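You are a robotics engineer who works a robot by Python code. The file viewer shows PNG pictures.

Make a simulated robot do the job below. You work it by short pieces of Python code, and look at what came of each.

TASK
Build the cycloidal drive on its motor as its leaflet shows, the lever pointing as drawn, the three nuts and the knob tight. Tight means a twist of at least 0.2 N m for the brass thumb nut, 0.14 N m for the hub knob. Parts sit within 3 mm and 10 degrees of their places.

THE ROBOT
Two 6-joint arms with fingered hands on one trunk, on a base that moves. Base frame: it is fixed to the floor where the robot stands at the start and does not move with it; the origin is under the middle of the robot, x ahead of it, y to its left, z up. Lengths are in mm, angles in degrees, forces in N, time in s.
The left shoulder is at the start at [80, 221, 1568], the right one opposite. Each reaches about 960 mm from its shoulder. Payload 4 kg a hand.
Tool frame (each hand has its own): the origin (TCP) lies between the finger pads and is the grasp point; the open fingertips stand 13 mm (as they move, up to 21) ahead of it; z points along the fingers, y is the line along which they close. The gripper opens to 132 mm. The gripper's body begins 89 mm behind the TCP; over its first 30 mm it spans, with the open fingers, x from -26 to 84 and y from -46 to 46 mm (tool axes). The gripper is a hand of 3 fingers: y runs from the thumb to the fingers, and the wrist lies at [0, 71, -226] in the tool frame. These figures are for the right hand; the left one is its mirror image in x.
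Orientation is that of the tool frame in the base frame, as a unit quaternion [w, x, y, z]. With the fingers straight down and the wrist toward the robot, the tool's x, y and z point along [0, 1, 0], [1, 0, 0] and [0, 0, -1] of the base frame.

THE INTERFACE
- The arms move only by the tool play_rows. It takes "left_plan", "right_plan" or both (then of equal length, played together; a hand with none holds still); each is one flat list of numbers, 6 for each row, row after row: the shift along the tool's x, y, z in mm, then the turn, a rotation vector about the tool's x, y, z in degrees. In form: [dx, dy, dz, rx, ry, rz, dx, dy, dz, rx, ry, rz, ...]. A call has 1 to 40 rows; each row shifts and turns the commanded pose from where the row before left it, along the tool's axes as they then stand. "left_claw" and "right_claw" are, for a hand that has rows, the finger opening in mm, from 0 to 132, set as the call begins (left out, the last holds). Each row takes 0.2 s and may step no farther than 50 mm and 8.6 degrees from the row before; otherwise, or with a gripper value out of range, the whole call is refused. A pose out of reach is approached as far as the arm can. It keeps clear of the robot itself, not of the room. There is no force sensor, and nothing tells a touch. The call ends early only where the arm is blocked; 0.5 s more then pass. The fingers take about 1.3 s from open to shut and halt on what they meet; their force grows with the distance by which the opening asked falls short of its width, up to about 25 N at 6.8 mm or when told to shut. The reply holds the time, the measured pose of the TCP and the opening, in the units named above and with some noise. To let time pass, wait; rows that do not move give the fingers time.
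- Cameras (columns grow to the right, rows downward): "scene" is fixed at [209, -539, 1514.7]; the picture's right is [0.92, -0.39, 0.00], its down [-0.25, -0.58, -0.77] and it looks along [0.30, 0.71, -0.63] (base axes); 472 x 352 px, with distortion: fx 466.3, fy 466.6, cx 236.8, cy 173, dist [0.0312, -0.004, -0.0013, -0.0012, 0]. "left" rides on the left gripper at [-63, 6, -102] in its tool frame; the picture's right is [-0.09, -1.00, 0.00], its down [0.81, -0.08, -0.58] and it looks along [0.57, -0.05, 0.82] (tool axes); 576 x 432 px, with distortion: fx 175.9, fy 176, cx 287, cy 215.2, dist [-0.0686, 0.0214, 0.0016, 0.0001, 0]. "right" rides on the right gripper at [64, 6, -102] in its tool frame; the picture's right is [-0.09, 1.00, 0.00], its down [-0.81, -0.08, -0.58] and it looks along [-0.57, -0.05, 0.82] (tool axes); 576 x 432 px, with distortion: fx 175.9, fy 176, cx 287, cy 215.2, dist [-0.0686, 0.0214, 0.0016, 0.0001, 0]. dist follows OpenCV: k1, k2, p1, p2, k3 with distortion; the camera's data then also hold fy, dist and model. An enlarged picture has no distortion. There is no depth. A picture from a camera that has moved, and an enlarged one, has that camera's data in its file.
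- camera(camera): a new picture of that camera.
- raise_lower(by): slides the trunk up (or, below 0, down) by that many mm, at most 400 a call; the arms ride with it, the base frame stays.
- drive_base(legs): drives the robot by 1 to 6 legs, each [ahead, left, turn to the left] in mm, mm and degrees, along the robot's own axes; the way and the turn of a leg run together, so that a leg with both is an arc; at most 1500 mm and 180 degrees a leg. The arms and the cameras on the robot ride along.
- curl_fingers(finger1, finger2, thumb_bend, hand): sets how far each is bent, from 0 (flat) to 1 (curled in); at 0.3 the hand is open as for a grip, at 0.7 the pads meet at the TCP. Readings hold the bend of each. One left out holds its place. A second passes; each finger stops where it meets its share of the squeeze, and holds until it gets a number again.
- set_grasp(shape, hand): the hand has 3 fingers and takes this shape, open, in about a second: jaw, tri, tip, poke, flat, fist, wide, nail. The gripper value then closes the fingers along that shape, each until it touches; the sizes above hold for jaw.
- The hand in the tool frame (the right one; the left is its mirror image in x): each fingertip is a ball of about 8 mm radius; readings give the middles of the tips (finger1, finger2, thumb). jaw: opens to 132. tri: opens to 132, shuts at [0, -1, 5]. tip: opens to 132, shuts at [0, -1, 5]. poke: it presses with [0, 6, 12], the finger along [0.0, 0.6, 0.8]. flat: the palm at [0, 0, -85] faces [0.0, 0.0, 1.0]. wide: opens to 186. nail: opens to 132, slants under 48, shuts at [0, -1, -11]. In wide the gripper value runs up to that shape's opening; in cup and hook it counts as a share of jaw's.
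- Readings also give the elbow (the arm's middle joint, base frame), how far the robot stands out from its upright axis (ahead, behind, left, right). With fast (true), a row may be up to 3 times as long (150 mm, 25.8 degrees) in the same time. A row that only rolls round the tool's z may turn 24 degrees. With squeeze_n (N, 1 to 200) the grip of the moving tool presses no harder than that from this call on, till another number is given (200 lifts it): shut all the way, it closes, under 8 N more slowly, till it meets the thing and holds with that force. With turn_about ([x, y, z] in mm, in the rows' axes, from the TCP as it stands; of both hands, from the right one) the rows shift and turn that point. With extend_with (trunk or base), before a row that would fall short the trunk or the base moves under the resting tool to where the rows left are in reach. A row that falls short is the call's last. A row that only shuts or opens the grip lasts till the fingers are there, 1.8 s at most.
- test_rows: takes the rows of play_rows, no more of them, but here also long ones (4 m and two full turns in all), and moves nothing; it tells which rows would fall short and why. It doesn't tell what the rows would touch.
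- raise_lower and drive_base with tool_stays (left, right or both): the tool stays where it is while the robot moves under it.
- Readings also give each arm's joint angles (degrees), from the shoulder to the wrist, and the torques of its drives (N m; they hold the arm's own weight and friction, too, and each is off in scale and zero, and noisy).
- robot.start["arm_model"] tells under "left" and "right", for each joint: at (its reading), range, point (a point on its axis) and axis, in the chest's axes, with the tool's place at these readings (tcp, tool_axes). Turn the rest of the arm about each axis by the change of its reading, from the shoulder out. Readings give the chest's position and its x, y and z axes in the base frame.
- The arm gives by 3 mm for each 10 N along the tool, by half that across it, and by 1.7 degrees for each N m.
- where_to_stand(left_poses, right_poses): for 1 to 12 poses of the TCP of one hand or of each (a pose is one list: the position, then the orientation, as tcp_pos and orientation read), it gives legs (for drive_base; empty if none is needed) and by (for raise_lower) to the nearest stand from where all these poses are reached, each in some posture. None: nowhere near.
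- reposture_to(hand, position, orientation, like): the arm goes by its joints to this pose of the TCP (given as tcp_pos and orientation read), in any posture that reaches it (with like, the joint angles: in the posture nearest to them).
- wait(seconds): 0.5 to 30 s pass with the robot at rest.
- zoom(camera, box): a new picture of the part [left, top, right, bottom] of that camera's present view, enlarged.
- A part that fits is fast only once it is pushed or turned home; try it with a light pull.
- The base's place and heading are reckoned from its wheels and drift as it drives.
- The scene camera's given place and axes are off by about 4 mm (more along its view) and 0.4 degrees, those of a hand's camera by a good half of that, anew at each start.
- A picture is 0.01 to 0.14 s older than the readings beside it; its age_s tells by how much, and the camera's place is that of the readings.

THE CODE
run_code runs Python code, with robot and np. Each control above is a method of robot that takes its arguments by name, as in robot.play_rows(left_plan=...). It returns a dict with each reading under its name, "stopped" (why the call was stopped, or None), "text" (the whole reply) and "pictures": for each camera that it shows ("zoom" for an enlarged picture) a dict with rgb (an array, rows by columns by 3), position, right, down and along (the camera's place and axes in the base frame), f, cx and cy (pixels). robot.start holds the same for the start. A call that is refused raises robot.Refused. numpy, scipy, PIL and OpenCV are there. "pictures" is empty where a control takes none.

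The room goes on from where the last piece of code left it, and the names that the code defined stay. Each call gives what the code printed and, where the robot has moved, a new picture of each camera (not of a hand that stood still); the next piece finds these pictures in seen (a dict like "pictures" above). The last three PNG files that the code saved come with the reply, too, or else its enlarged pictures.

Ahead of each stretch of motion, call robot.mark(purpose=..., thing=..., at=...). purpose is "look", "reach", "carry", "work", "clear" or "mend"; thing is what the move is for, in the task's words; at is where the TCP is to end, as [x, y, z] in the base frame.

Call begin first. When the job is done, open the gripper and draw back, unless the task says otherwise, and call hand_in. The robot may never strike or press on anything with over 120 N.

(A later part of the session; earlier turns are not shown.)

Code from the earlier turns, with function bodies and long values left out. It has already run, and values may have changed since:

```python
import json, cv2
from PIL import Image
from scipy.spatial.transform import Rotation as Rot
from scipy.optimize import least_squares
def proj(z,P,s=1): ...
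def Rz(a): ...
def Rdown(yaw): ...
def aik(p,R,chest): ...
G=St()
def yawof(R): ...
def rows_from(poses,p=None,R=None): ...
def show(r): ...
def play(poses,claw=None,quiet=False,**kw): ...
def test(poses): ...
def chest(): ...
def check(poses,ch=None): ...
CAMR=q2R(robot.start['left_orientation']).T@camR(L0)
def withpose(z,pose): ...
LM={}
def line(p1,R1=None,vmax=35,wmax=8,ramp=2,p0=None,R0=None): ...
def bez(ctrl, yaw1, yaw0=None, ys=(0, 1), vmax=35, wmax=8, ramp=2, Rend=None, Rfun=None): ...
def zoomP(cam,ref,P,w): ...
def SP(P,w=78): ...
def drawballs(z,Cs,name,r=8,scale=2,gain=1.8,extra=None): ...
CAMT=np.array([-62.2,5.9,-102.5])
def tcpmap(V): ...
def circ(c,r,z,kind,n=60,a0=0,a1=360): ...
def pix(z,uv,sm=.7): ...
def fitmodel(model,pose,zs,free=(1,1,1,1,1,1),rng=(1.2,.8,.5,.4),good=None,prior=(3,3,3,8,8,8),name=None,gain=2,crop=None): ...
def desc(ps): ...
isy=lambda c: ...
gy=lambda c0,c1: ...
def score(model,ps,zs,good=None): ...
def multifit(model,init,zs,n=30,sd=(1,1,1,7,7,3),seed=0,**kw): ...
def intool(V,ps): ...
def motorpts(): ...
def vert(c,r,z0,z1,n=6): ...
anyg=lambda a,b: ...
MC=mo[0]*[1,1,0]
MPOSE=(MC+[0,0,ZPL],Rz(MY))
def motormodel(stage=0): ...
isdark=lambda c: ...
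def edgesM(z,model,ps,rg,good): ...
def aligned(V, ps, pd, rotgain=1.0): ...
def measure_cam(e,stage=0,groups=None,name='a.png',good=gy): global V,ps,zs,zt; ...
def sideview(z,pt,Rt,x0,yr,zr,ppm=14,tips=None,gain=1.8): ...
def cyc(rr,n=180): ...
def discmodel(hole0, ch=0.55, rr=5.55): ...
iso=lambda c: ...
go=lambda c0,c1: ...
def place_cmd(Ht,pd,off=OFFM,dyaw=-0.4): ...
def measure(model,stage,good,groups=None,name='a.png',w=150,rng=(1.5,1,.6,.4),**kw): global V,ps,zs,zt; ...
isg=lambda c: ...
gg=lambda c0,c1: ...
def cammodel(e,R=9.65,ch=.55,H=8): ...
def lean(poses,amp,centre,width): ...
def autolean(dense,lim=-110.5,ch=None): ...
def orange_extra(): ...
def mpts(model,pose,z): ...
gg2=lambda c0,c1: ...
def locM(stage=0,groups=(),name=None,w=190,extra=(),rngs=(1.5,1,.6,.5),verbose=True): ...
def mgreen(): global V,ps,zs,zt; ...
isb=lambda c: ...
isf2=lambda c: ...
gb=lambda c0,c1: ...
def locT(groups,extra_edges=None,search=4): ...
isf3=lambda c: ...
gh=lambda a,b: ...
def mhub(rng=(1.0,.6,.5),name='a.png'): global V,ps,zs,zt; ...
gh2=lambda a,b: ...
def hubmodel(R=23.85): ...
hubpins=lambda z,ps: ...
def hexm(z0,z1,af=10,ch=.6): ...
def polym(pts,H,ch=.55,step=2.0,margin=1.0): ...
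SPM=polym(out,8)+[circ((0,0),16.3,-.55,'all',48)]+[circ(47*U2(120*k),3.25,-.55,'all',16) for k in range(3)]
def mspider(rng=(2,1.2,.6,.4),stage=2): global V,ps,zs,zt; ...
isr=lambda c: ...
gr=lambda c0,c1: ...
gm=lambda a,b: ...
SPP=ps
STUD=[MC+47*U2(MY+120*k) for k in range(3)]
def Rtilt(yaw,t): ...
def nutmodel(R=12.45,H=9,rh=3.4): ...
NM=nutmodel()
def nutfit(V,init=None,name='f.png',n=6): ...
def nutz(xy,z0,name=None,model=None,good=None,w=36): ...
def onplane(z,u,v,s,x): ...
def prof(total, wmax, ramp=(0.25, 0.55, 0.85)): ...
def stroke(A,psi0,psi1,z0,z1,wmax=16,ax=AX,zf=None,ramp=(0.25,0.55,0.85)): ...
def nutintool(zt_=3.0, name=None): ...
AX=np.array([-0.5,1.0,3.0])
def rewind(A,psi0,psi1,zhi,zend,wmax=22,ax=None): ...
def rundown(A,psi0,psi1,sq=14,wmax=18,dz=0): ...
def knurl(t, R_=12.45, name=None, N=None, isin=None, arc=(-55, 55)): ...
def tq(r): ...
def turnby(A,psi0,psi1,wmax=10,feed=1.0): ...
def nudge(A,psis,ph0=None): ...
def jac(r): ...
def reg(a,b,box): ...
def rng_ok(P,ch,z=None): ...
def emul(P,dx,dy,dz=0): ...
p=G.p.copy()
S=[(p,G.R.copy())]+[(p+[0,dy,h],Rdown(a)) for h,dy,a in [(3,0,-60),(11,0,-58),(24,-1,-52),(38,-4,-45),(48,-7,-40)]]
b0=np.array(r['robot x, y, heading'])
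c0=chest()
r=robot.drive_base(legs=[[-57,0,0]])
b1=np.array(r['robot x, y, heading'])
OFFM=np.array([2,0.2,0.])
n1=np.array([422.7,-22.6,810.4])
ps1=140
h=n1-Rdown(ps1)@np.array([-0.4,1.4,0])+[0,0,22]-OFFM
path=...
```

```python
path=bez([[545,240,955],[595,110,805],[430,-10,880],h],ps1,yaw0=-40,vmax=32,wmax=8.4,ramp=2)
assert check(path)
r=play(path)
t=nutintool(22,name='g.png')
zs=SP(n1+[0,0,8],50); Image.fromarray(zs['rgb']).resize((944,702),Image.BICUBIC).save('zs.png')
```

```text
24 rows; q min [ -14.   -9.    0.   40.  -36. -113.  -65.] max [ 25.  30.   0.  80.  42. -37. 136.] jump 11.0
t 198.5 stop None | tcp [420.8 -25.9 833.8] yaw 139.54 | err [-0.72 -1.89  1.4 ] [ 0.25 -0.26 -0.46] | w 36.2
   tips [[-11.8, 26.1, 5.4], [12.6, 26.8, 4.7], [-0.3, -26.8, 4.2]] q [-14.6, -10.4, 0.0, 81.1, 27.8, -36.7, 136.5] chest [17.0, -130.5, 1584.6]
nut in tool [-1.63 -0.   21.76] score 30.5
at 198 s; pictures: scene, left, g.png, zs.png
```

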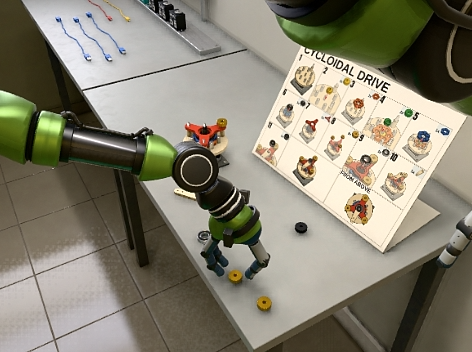

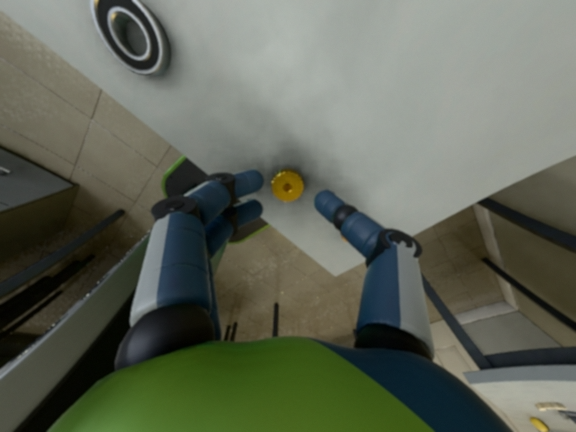

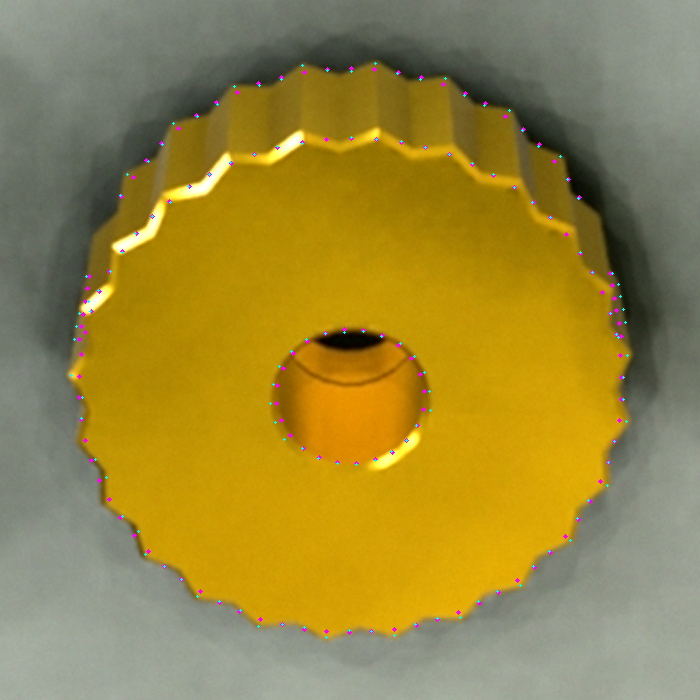

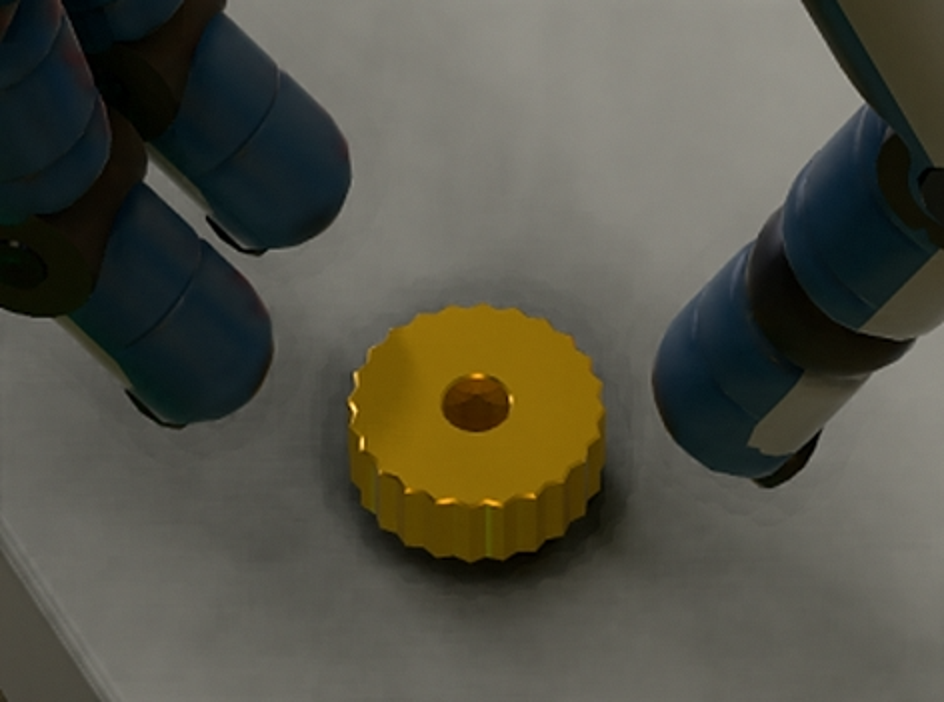

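```python
r=play(line(G.p+G.R@(t-np.array([-0.5,1.0,4.0])),vmax=8,ramp=2))
t=nutintool(4,name='g.png')
```

```text
t 200.6 stop None | tcp [423.4 -24.9 814.5] yaw 139.44 | err [ 0.39 -1.11 -0.14] [ 0.04 -0.36 -0.56] | w 36.4
   tips [[-11.8, 26.1, 5.4], [12.6, 26.8, 4.7], [-0.3, -26.8, 4.2]] q [-14.1, -8.7, 0.0, 76.0, 30.8, -33.8, 132.6] chest [16.5, -130.9, 1584.6]
nut in tool [1.01 0.61 3.27] score 31.6
at 201 s; pictures: scene, left, g.png
```

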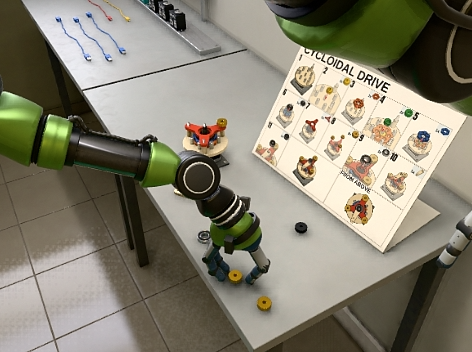

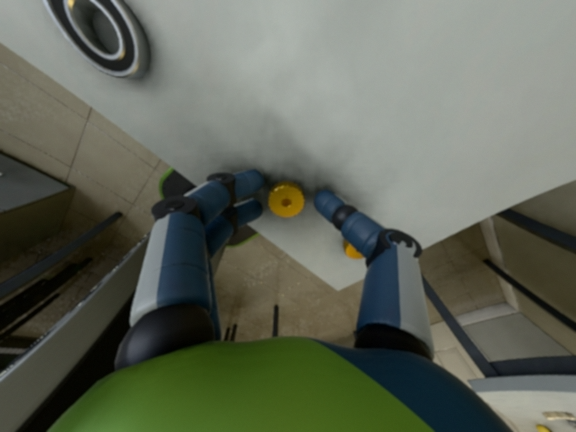

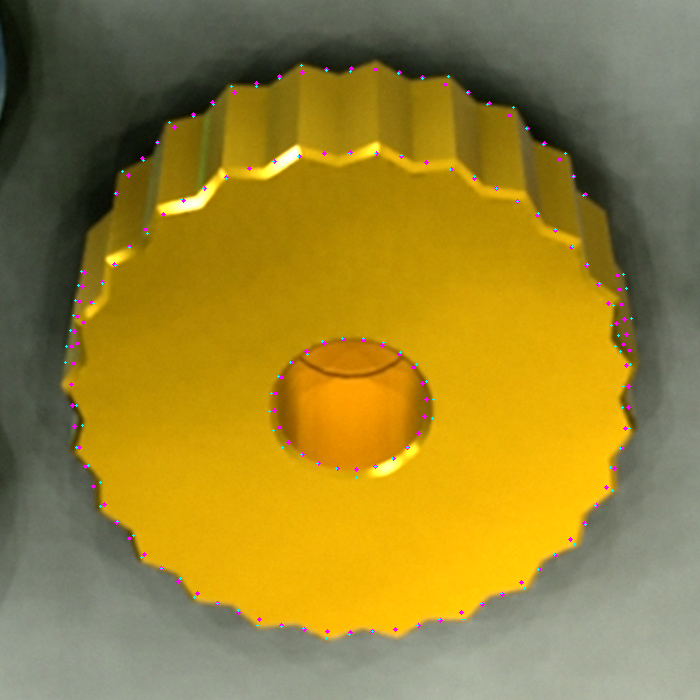

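```python
p=G.p+G.R@[0.7,0,-0.4]
r=play([(p,G.R.copy())]*3,claw=0,squeeze_n=14)
t=nutintool(4,name='g.png')
p0=G.p.copy();R0=G.R.copy()
lift=[(p0+[0,0,h],R0) for h in np.cumsum([1,2,4,8,14,20])]
tgt=STUD[1]+[0,0,914.5]-np.r_[(Rdown(209)@[-.4,1.6,0])[:2],0]-OFFM
sv=(G.p.copy(),G.R.copy()); G.p=lift[-1][0]
path=bez([[p0[0]+2,p0[1]+5,950],[445,250,955],[tgt[0],tgt[1],970],tgt],209,yaw0=140,vmax=40,ramp=2)
G.p,G.R=sv
print(np.array([p for p,R in path]).round(0)); print(check(lift+path)); test(lift+path)
```

```text
t 201.8 stop None | tcp [422.9 -25.3 814.6] yaw 139.44 | err [ 0.34 -0.98 -0.44] [ 0.15 -0.31 -0.56] | w 19.3
   tips [[-11.3, 17.1, 4.7], [12.5, 18.5, 5.4], [0.1, -18.1, 4.2]] q [-14.2, -8.7, 0.0, 76.1, 30.6, -33.8, 133.0] chest [16.7, -130.6, 1584.6]
nut in tool [0.52 1.04 3.3 ] score 25.4
[[423. -22. 876.]
 [425.  -7. 895.]
 [428.  25. 914.]
 [431.  60. 926.]
 [434.  96. 934.]
 [438. 132. 941.]
 [442. 168. 946.]
 [446. 205. 949.]
 [450. 242. 951.]
 [455. 279. 952.]
 [460. 315. 951.]
 [465. 352. 945.]
 [469. 379. 934.]
 [470. 388. 922.]
 [471. 389. 914.]]
21 rows; q min [-14. -16.   0.  75.  10. -57. 133.] max [ 40.   6.   0. 103.  31. -34. 165.] jump 6.0
True
21 rows; every row is in reach
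left fingertips at the last pose, as now bent (base frame): [[451.0, 391.0, 909.0], [462.0, 370.0, 909.0], [487.0, 398.0, 910.0]]
at 202 s; pictures: scene, left, g.png
```

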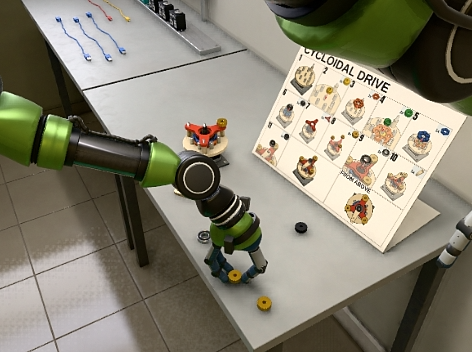

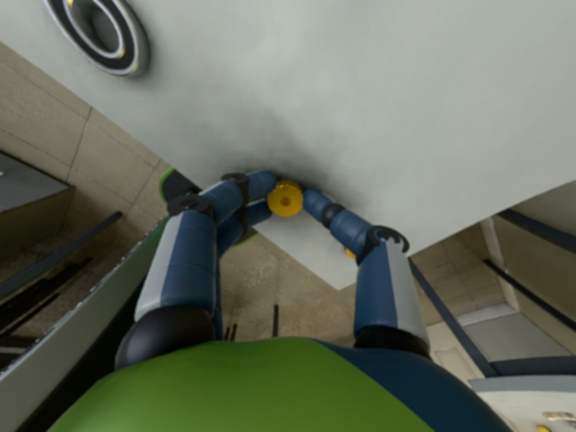

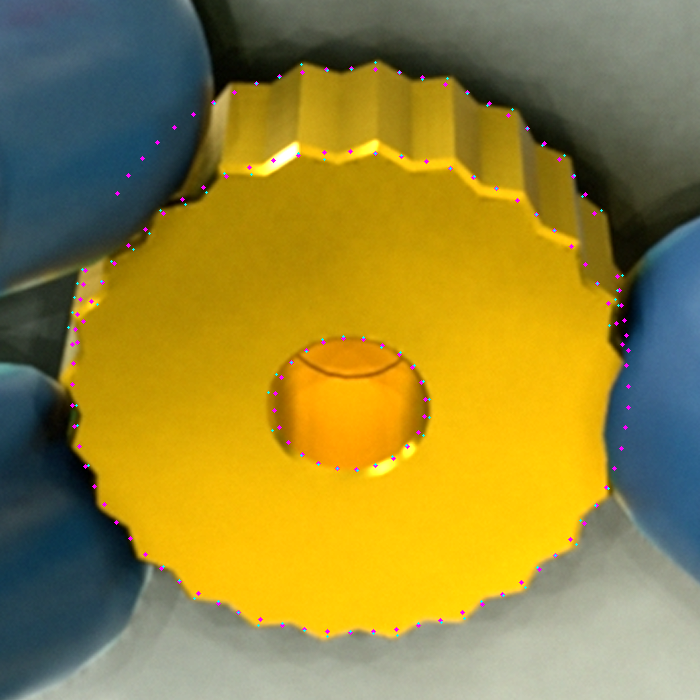

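```python
robot.mark(purpose='carry',thing='brass thumb nut',at=[471,388.6,904])
lift=[(p0+[0,0,h],R0) for h in (0.8,1.8,3.5,7.5,15,29,49)]
r=play(lift+path)
t=nutintool(3.5)
V=locM(stage=2,name='m.png')
pt,Rt=tcpmap(V); ps=nutfit(V,init=(pt+Rt@t,np.eye(3)),n=10)
zs=SP(STUD[1]+[0,0,898],36); drawballs(zs,[],'zs.png',gain=1.3,extra=np.vstack([circ(STUD[1],2.95,884,'all',24)['P'],circ(STUD[1],2.0,893.1,'all',24)['P']]))
```

```text
t 207.3 stop None | tcp [473.1 388.2 911.3] yaw -151.34 | err [ 2.59 -0.65 -3.2 ] [ 0.08 -0.31 -0.34] | w 19.2
   tips [[-11.3, 16.2, 5.4], [11.1, 16.9, 5.1], [-0.2, -16.3, 3.9]] q [40.1, 5.5, 0.0, 78.1, 10.8, -44.3, 163.4] chest [18.1, -130.3, 1583.2]
nut in tool [0.46 1.43 2.44] score 21.7
locM n 26 med 0.137 far 0 0.00 | tcp [473.94 390.62 913.72] tcp-cmd [ 3.43  1.77 -0.78] rot [ 0.1   0.09 -0.45]
37.2 p [473.32 388.21 908.7 ] heading 0.0 tilt 1.1 toward 173
28.7 p [472.76 389.5  911.23] heading -0.1 tilt 2.9 toward -155
27.9 p [472.75 389.65 911.52] heading 0.0 tilt 1.2 toward -160
27.8 p [472.75 389.64 911.53] heading 0.0 tilt 1.3 toward -156
fit n [73, 64] med res 0.112 dx [-0.02  0.01 -0.    0.26 -0.75  0.  ]
p [473.3  388.22 908.69] heading 0.0 tilt 1.9 toward -176 | bottom [473.74 388.25 895.5 ] | in tool [1.82 1.7  5.03]
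at 207 s; pictures: scene, left, m.png, f.png, zs.png
```

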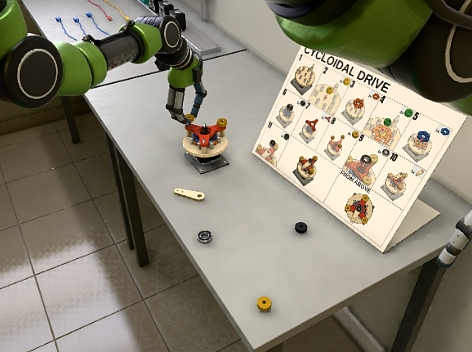

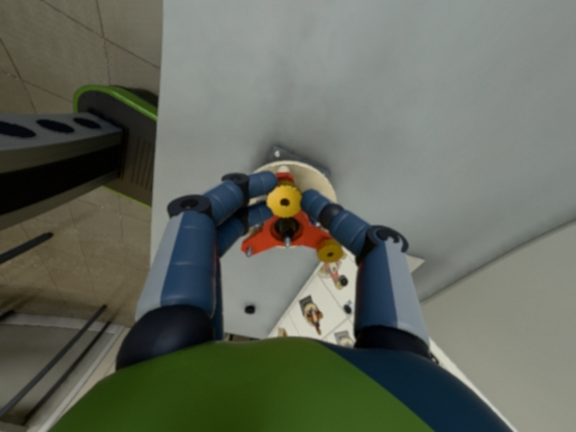

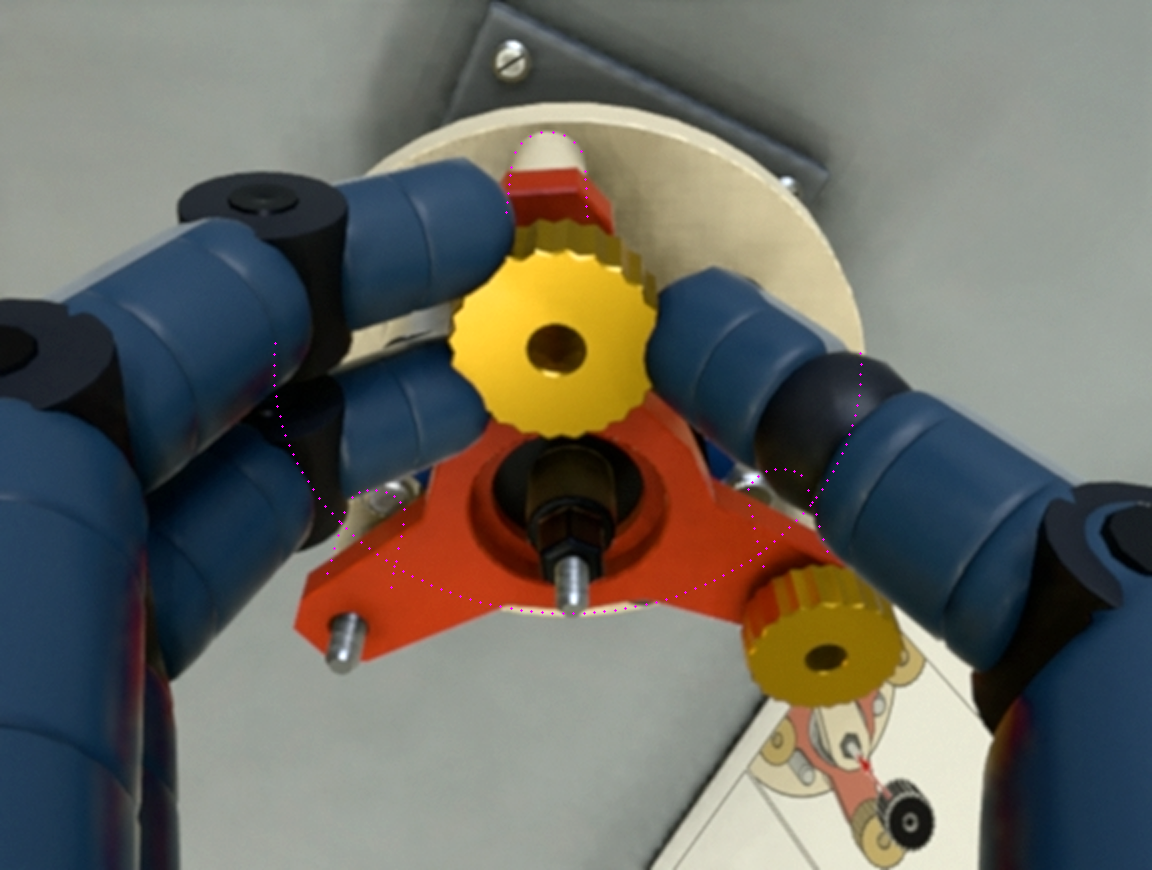

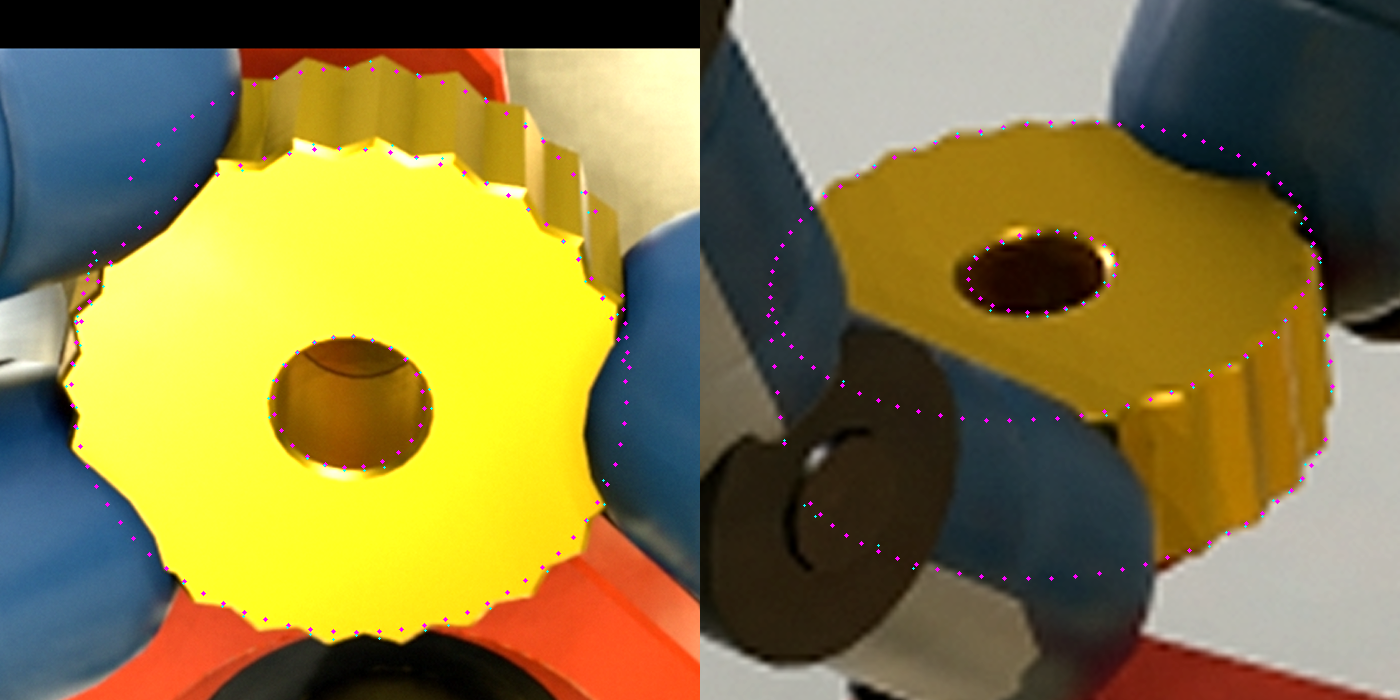

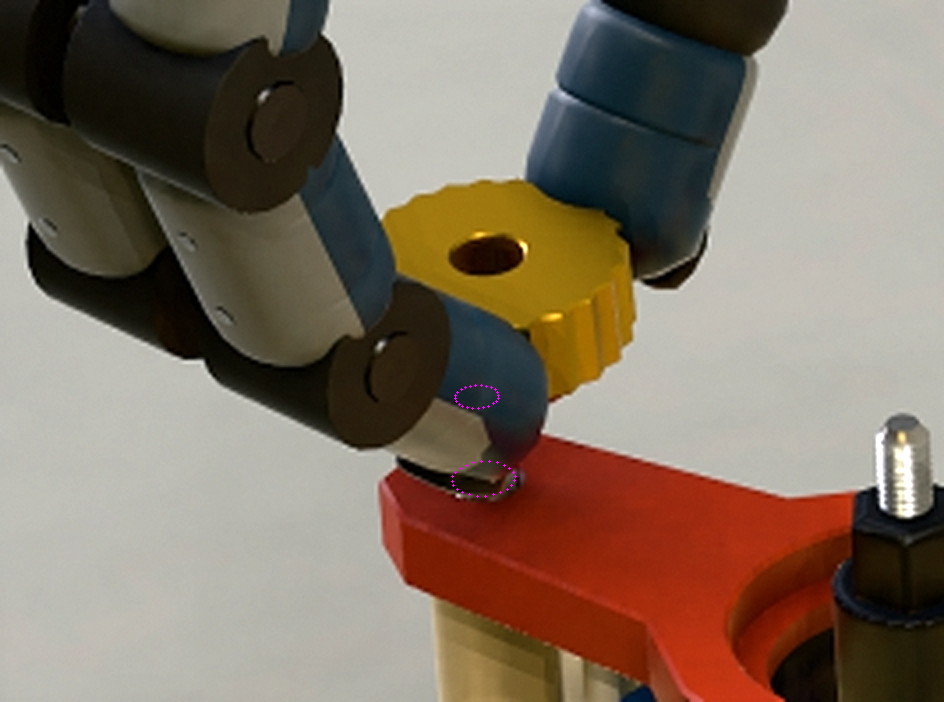

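```python
print(desc(SPP))
```

```text
p [499.26 351.12 884.  ] heading 7.3 tilt 0.1 toward -85
at 207 s; pictures: none, as the robot has not moved
```

```python
STAT=[(motormodel(2),MPOSE,lambda a,b:gm(a,b)),(SPM,SPP,gr),(NM,(STUD[0]+[0,0,896.65],np.eye(3)),gy)]
def joint(model,tin,good,Rin=None,name='f.png',wl=60,ws=36,free=(1,1,1,1,1,0),statics=None,wscene=1.0,usescene=True,h=13.2,mdl_l=None,mdl_s=None):
    statics=STAT if statics is None else statics
    ref=robot.camera(camera='left')['pictures']['left']
    Rt0=Rz(-0.4)@G.R; pt0=G.p+np.r_[OFFM[:2],np.clip(G.last['left_tcp_pos'][2]-G.p[2],-4,3)]
    pose1=(pt0+Rt0@CAMT,Rt0@CAMR)
    def po(x): return pose1[0]+x[:3],Rot.from_rotvec(np.radians(x[3:6])).as_matrix()@pose1[1]
    zw=zoomP('left',withpose(ref,pose1),MC+[0,0,880],200)
    # coarse search on all fixed edges
    zz=withpose(zw,pose1);PW=[];NN=[];GG=[]
    for m,ps,g in statics:
        P,T=mpts(m,ps,zz);Pw=ps[0]+P@ps[1].T;uv=proj(zz,Pw);t=proj(zz,Pw+T@ps[1].T*.1)-uv;t/=np.linalg.norm(t,axis=1)[:,None];PW.append(Pw);NN.append(np.c_[-t[:,1],t[:,0]]);GG.append(g)
    def sc(x):
        z=withpose(zw,po(x));s=0
        for Pw,nn,g in zip(PW,NN,GG):
            uv=proj(z,Pw);a=pix(zw,uv+nn*1.5,1.5);b=pix(zw,uv-nn*1.5,1.5);s+=(np.sqrt(np.minimum(np.linalg.norm(a-b,axis=1),40))*g(a,b)).sum()
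        return s
    pix(zw,uv,1.5);pix(zw,uv,.8)
    A=pose1[1];x=max([np.r_[A@[a,b,c],0,0,0] for a in np.arange(-4,4.1,.67) for b in np.arange(-4,4.1,.67) for c in(-3,-1.5,0,1.5,3)],key=sc)
    x=np.r_[x,np.zeros(6)]; fr=np.r_[np.ones(6,bool),np.array(free,bool)]
    Rin=np.eye(3) if Rin is None else Rin
    def part(x):
        p,R=po(x);Rt=R@CAMR.T;pt=p-Rt@CAMT
        return pt+Rt@(np.array(tin)+x[6:9]),Rot.from_rotvec(np.radians(x[9:])).as_matrix()@Rin
    zl=zs=None
    for it,rg in enumerate((1.3,.9,1.2,.8,.5,.4)):
        E=[(zw,)+edgesM(withpose(zw,po(x)),m,ps,rg,g) for m,ps,g in statics]; H=[]
        if it>=2 and model is not None:
            pp=part(x)
            if zl is None: zl=zoomP('left',withpose(ref,po(x)),pp[0],wl); zs=SP(pp[0]+[0,0,-5],ws)
            for z,isl,md in [(withpose(zl,po(x)),1,mdl_l or model)]+([(zs,0,mdl_s or model)] if usescene else []):
                Pw,e,n,ppm=edgesM(z,md,pp,rg,good);H.append((z,isl,(Pw-pp[0])@pp[1],e,n,ppm))
        def f(y):
            xx=x.copy();xx[fr]=y;c=po(xx);res=[((proj(withpose(z,c),Pw)-e)*n).sum(1)/ppm/.14 for z,Pw,e,n,ppm in E if len(Pw)]
            pp=part(xx)
            res+=[((proj(withpose(z,c) if isl else z,pp[0]+P@pp[1].T)-e)*n).sum(1)/ppm/.14*(1 if isl else wscene) for z,isl,P,e,n,ppm in H if len(P)]
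            r=np.concatenate(res); r=np.sign(r)*np.sqrt(1.44*np.log1p(r*r/1.44))
            return np.r_[r,xx[:3]/2.5,xx[3:6]/.2,xx[6:9]/1.5,xx[9:]/4]
        s=least_squares(f,x[fr]);x[fr]=s.x
    V=dict(pose=po(x),cmd=(G.p.copy(),G.R.copy()),r=G.last,ref=withpose(ref,po(x)),zw=withpose(zw,po(x)));pt,Rt=tcpmap(V);pp=part(x)
    print('n',[len(e[1]) for e in E],[len(q[2]) for q in H],'med %.3f'%(np.median(abs(s.fun[:-12]))*.14),'| tcp',pt.round(2),'tcp-cmd',(pt-G.p).round(2),'rot',np.degrees(Rot.from_matrix(Rt@G.R.T).as_rotvec()).round(2))
    if model is not None: print('  ',desc(pp),'| bottom',(pp[0]-h*pp[1][:,2]).round(2),'| in tool',(np.array(tin)+x[6:9]).round(2))
    if name:
        tiles=[]
        for z,ms in [(V['zw'],[(m,ps) for m,ps,g in statics])]+([(withpose(zl,po(x)),[(mdl_l or model,pp)]),(zs,[(mdl_s or model,pp)])] if model is not None else []):
            s_=870/z['rgb'].shape[0] if z is V['zw'] else 435/z['rgb'].shape[0]*1.0
            im=np.clip(cv2.resize(z['rgb'],None,fx=s_,fy=s_,interpolation=cv2.INTER_CUBIC)*1.25,0,255).astype(np.uint8)
            for m,ps in ms:
                P,_=mpts(m,ps,z)
                for u,v in proj(z,ps[0]+P@ps[1].T,s_): cv2.circle(im,(int(round(u)),int(round(v))),1,(255,0,255),-1)
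            tiles.append(im)
        if len(tiles)==3:
            side=np.vstack([t[:435,:576] for t in tiles[1:]]); out=np.hstack([tiles[0][:870,100:1050],side[:870]])
        else: out=tiles[0]
        Image.fromarray(out).save(name)
    return V,pp
V,ps=joint(NM,[0,1.6,3.0],gy)
```

```text
n [31, 118, 122] [83, 75] med 0.118 | tcp [473.99 389.95 911.83] tcp-cmd [ 3.48  1.1  -2.67] rot [ 0.01 -0.16 -0.62]
   p [473.05 388.38 908.47] heading -0.0 tilt 3.7 toward -168 | bottom [473.89 388.56 895.29] | in tool [0.93 1.58 3.36]
at 207 s; pictures: f.png
```

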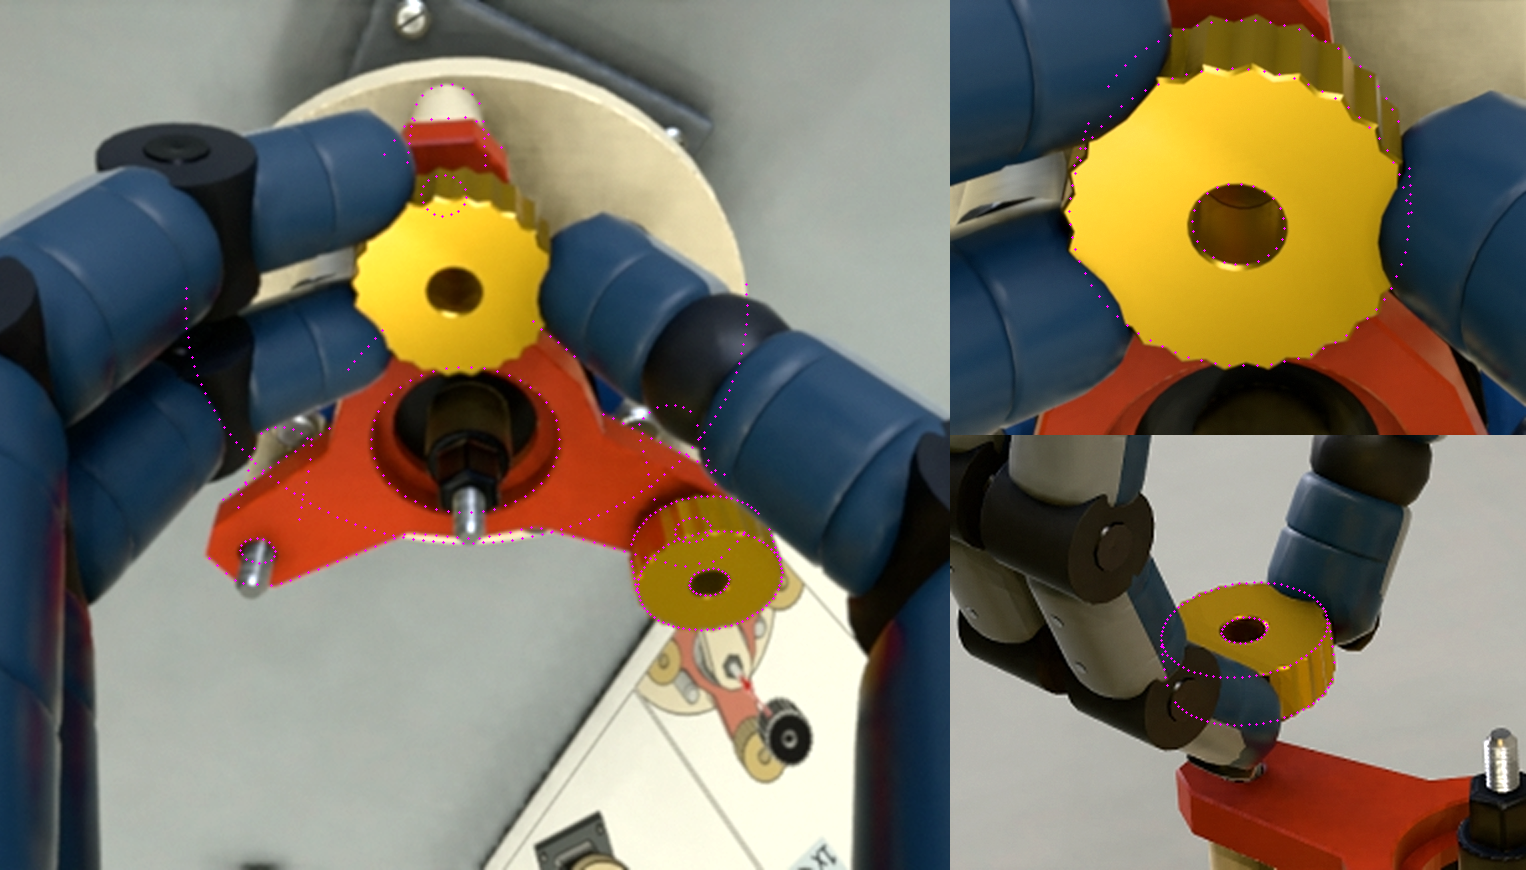

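```python
def toward(V,ps,xy,zb,h=13.2,g=0.85,rg=0.75):
    # commanded pose that brings the part's bottom centre over xy at height zb, and levels it
    pt,Rt=tcpmap(V); b=ps[0]-h*ps[1][:,2]
    dR=Rot.from_rotvec(np.cross(ps[1][:,2],[0,0,1])*rg).as_matrix()
    d=np.r_[(np.array(xy[:2])-b[:2])*g,zb-b[2]]
    return G.p+d+(dR@(pt-b)-(pt-b)),dR@G.R
pc,Rc=toward(V,ps,STUD[1],894.3)
print(pc-G.p)
r=play(line(pc,Rc,vmax=2,ramp=1))
V,ps=joint(NM,[0.5,1.6,3.2],gy)
```

```text
[-1.74  0.22 -1.03]
t 208.1 stop None | tcp [470.9 388.4 912.2] yaw -151.48 | err [ 2.12 -0.67 -1.27] [-0.14 -0.33 -0.49] | w 19.3
   tips [[-12.8, 15.9, 4.4], [11.1, 16.9, 5.1], [-0.2, -16.3, 3.9]] q [39.6, 6.8, 0.0, 77.2, 8.8, -47.1, 164.9] chest [18.3, -130.2, 1583.2]
n [35, 117, 122] [80, 75] med 0.123 | tcp [472.3  389.98 912.36] tcp-cmd [ 3.53  0.91 -1.11] rot [-0.26 -0.35 -0.59]
   p [471.71 388.37 909.08] heading -0.0 tilt 0.5 toward -131 | bottom [471.79 388.46 895.88] | in tool [1.16 1.14 3.32]
at 208 s; pictures: scene, f.png
```

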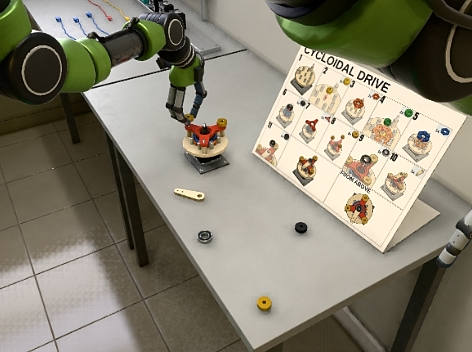

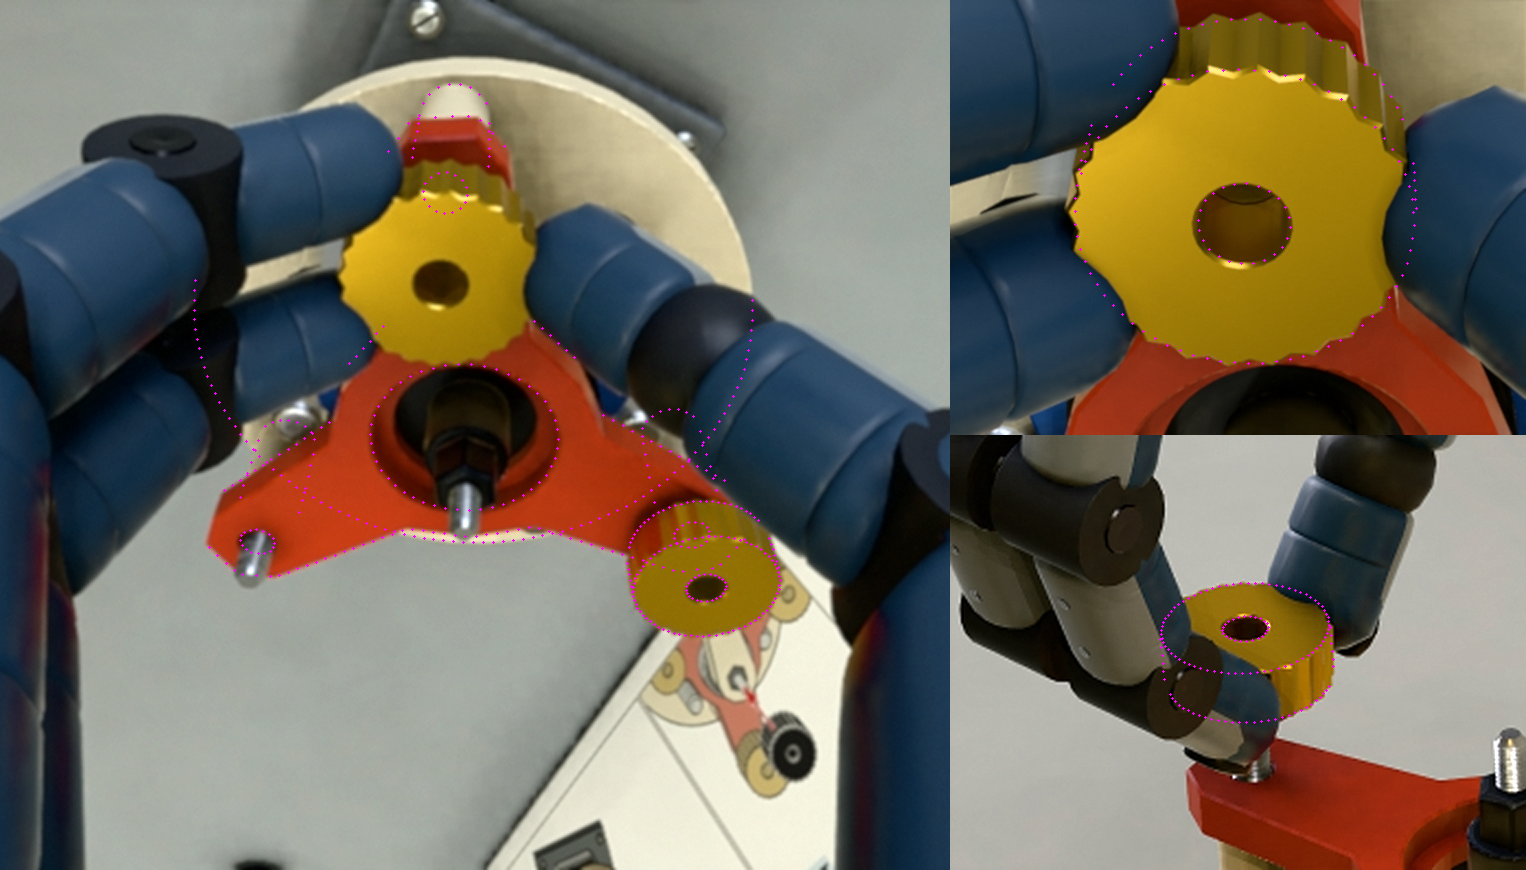

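```python
p=G.p.copy();R=G.R.copy()
r=play([(p+[-.7,.1,-dz],R) for dz in (0.8,2.0,3.2,4.4,5.6)])
V,ps=joint(NM,[0.8,1.3,3.2],gy)
```

```text
t 209.4 stop None | tcp [469.7 389.3 908.9] yaw -151.42 | err [1.62 0.13 1.03] [-0.14 -0.33 -0.43] | w 19.3
   tips [[-12.8, 15.9, 4.4], [11.1, 16.9, 5.1], [-0.2, -16.3, 3.9]] q [39.8, 6.8, 0.0, 76.5, 9.0, -46.4, 164.5] chest [18.1, -130.4, 1583.2]
n [30, 124, 127] [84, 76] med 0.123 | tcp [470.82 390.17 908.8 ] tcp-cmd [2.74 1.   0.93] rot [-0.24 -0.31 -0.61]
   p [470.19 388.48 905.58] heading -0.0 tilt 0.3 toward -146 | bottom [470.25 388.53 892.38] | in tool [1.21 1.21 3.27]
at 209 s; pictures: scene, left, f.png
```

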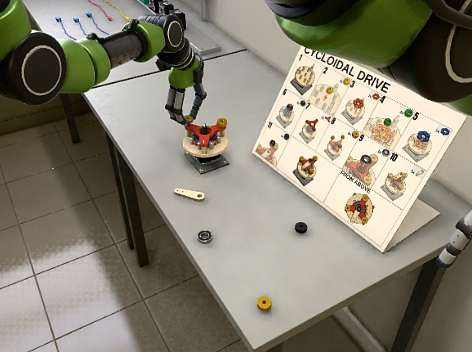

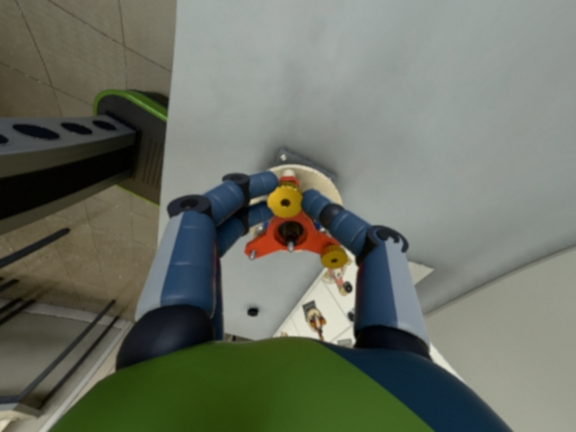

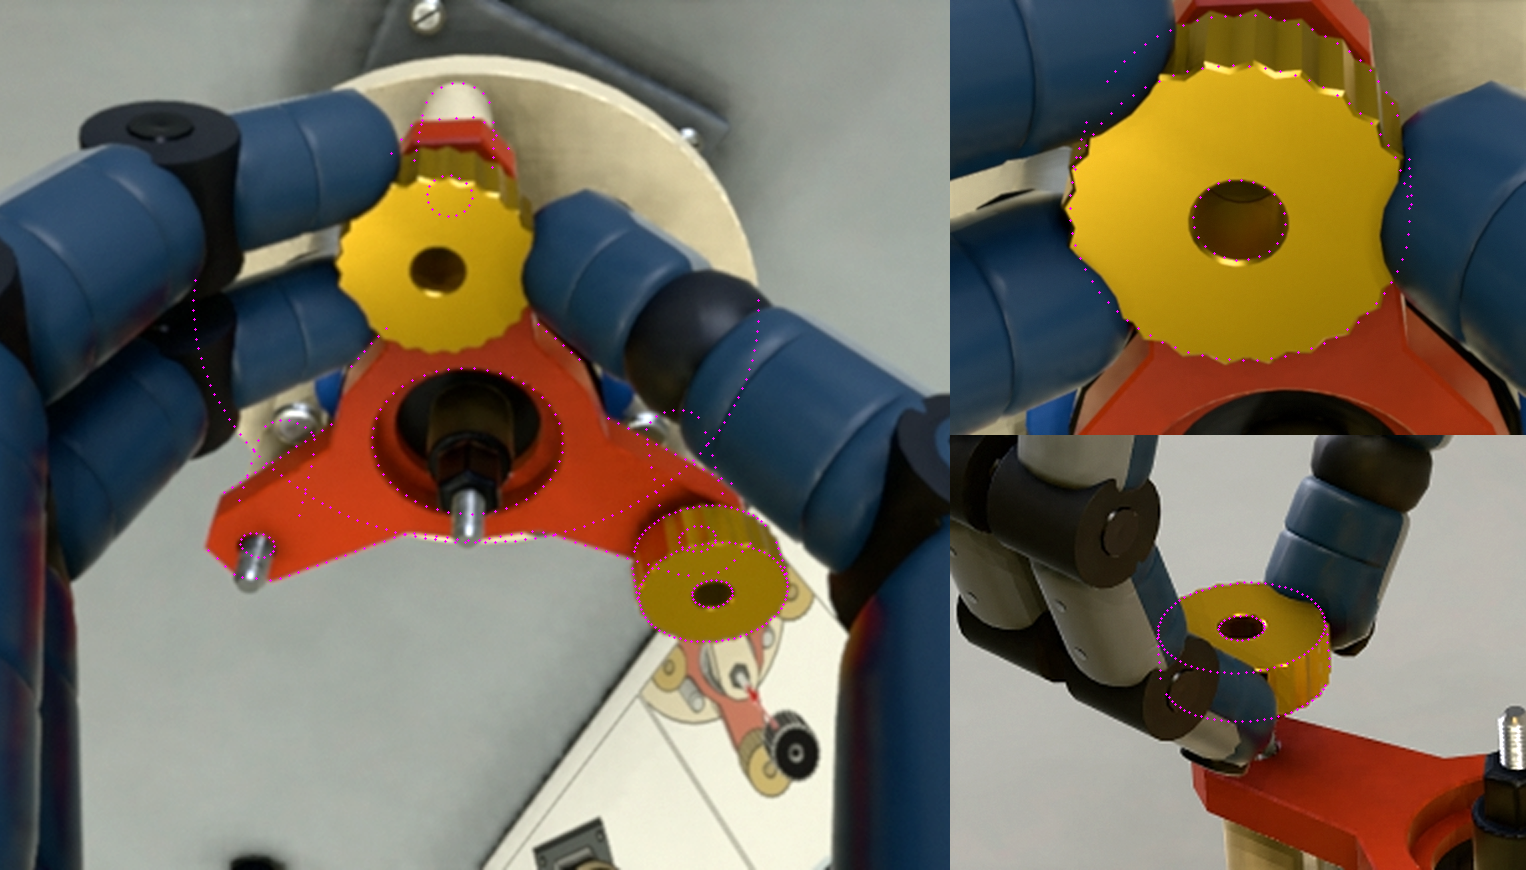

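```python
for l in G.log[-3:]: print(l['p'],l['r']['left_tcp_pos'],l['r']['left_joint torques'])
```

```text
[470.51 388.85 914.5 ] [473.1, 388.2, 911.3] [1.4, 7.8, 0.14, 6.94, 0.07, 0.51, -0.27]
[468.78 389.07 913.47] [470.9, 388.4, 912.2] [1.27, 7.57, 0.18, 6.16, 0.11, 0.71, -0.32]
[468.08 389.17 907.87] [469.7, 389.3, 908.9] [1.92, 7.66, 0.31, 6.73, 0.03, 0.58, -0.4]
at 209 s; pictures: none, as the robot has not moved
```

```python
p=G.p.copy();R=G.R.copy()
r=play([(p+[.45,.05,-dz],R) for dz in (0.8,2.0,3.4,4.8,5.8)])
V,ps=joint(NM,[0.8,1.3,3.2],gy); print(r['left_joint torques'])
```

```text
t 210.8 stop None | tcp [470.6 390.4 903.8] yaw -151.48 | err [2.07 1.18 1.73] [-0.1  -0.49 -0.49] | w 19.3
   tips [[-12.8, 15.9, 4.4], [12.7, 17.7, 3.9], [-0.4, -17.1, 3.3]] q [39.7, 7.2, 0.0, 75.1, 9.2, -45.3, 164.3] chest [17.9, -130.5, 1584.5]
n [29, 127, 122] [79, 75] med 0.116 | tcp [471.69 390.31 903.34] tcp-cmd [3.17 1.1  1.27] rot [-0.28 -0.4  -0.71]
   p [471.2  388.72 900.64] heading 0.0 tilt 1.1 toward 174 | bottom [471.45 388.7  887.44] | in tool [1.18 1.07 2.74]
[1.6, 6.95, -0.22, 6.1, -0.07, 0.52, -0.36]
at 211 s; pictures: scene, left, f.png
```

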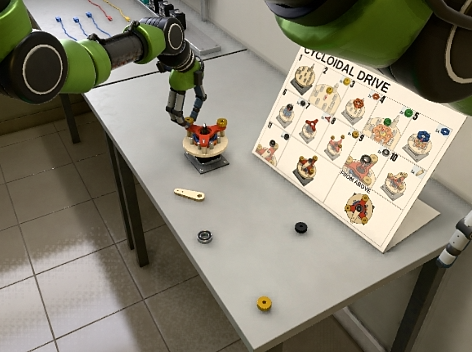

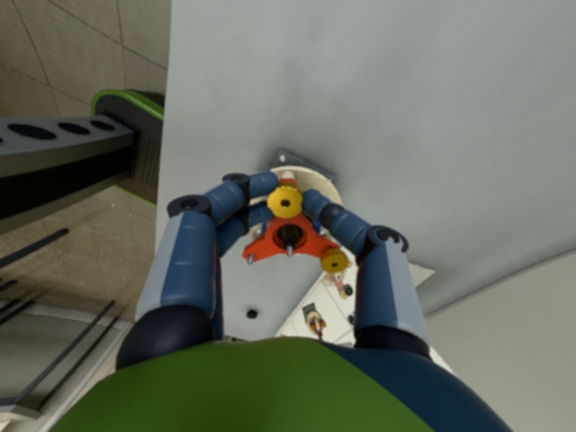

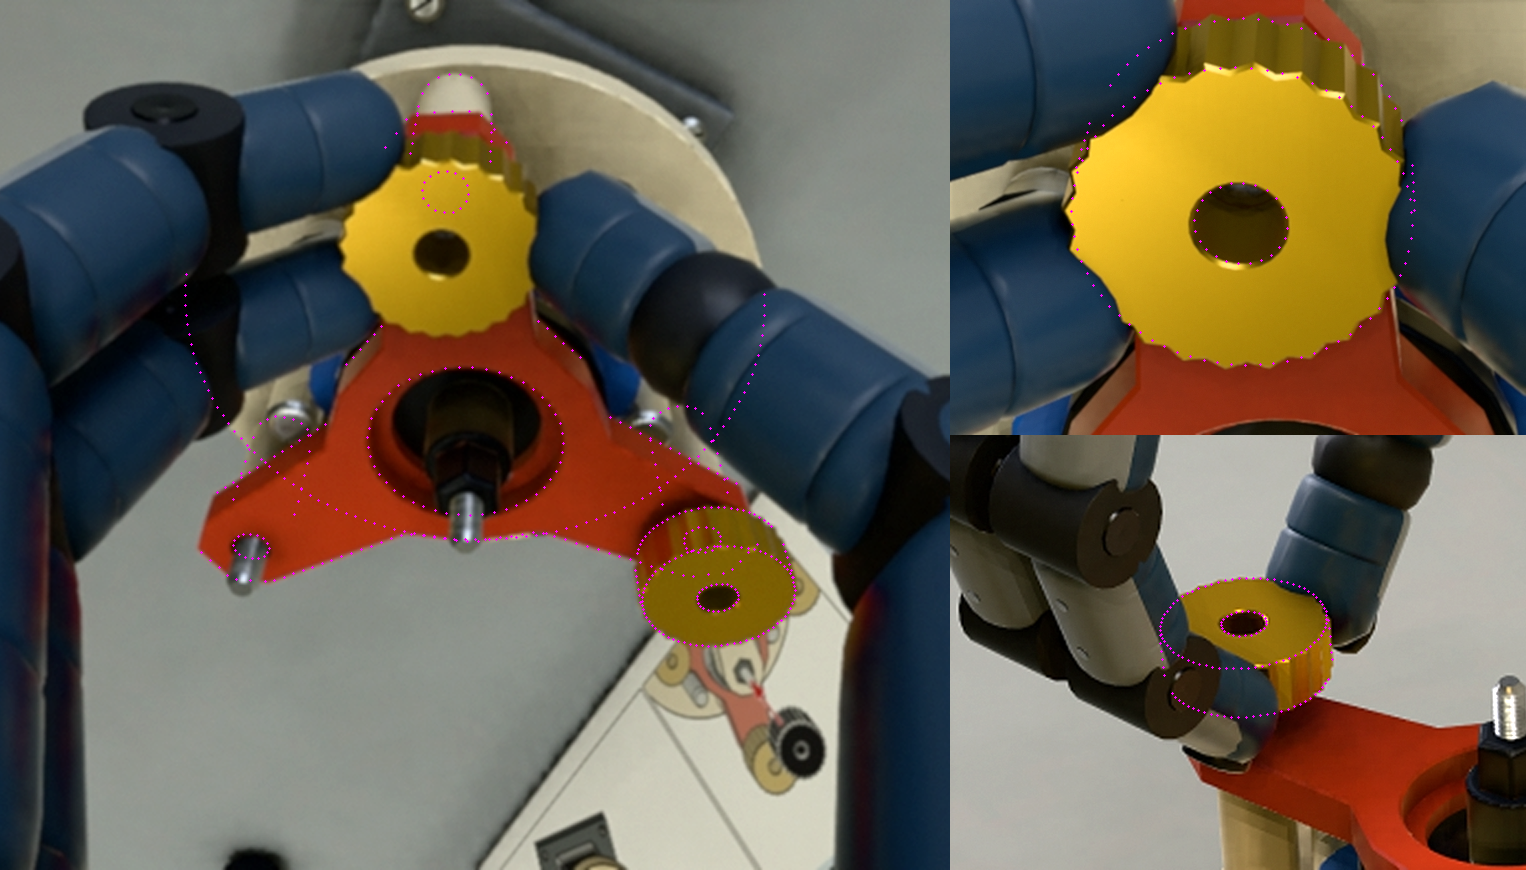

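```python
robot.mark(purpose='work',thing='brass thumb nut',at=[471,388.6,901])
def firststroke(tin,psi1,pre=0.5,wmax=18):
    psi0=yawof(G.R)%360; T0=Rot.from_matrix(Rdown(psi0).T@G.R).as_rotvec(); A=(G.p+G.R@tin)[:2]
    head=[3,6,8,8,8,8,13]; tail=[14,9,4]; mid=psi0-psi1-sum(head)-sum(tail); n=int(np.ceil(mid/wmax))
    ang=psi0-np.cumsum(head+[mid/n]*n+tail); S=[]
    for i,a in enumerate(ang):
        k=[1,1,1,.7,.35][i] if i<5 else 0; R=Rdown(a)@Rot.from_rotvec(T0*k).as_matrix()
        u=min(1,i/12); ax=np.array(tin)*(1-u)+AX*u
        S.append((np.r_[A-(R@ax)[:2],G.p[2]-pre*min(1,(i+1)/2)+(a-psi0)/360],R))
    return A,S
AX=np.array([-0.2,1.0,3.0])
A1,S=firststroke(np.array([1.1,1.1,2.8]),-131); print(A1); print(check(S)); print(np.abs(rows_from(S)).max(0))
r=play(S); print(tq(r)); t=nutintool(3)
```

```text
[467.96 387.69]
25 rows; q min [  30.    6.    0.   26.  -41. -104. -162.] max [ 47.  38.   0.  75.  41. -42. 161.] jump 18.0
True
[ 0.43  0.11  0.26  1.    0.37 17.27]
t 216.3 stop None | tcp [469.3 388.4 902.7] yaw -131.33 | err [0.53 0.08 2.08] [ 0.15  0.07 -0.33] | w 19.5
   tips [[-11.7, 14.8, 3.3], [11.5, 16.6, 4.0], [-0.4, -17.1, 3.3]] q [36.8, 5.8, 0.0, 76.2, -11.2, -43.0, -162.7] chest [17.4, -130.5, 1583.6]
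tq [0.32, 0.88, -0.04] yawerr -0.33
nut in tool [0.86 0.8  2.2 ] score 21.7
at 216 s; pictures: scene, left, 819_zoom.png
```

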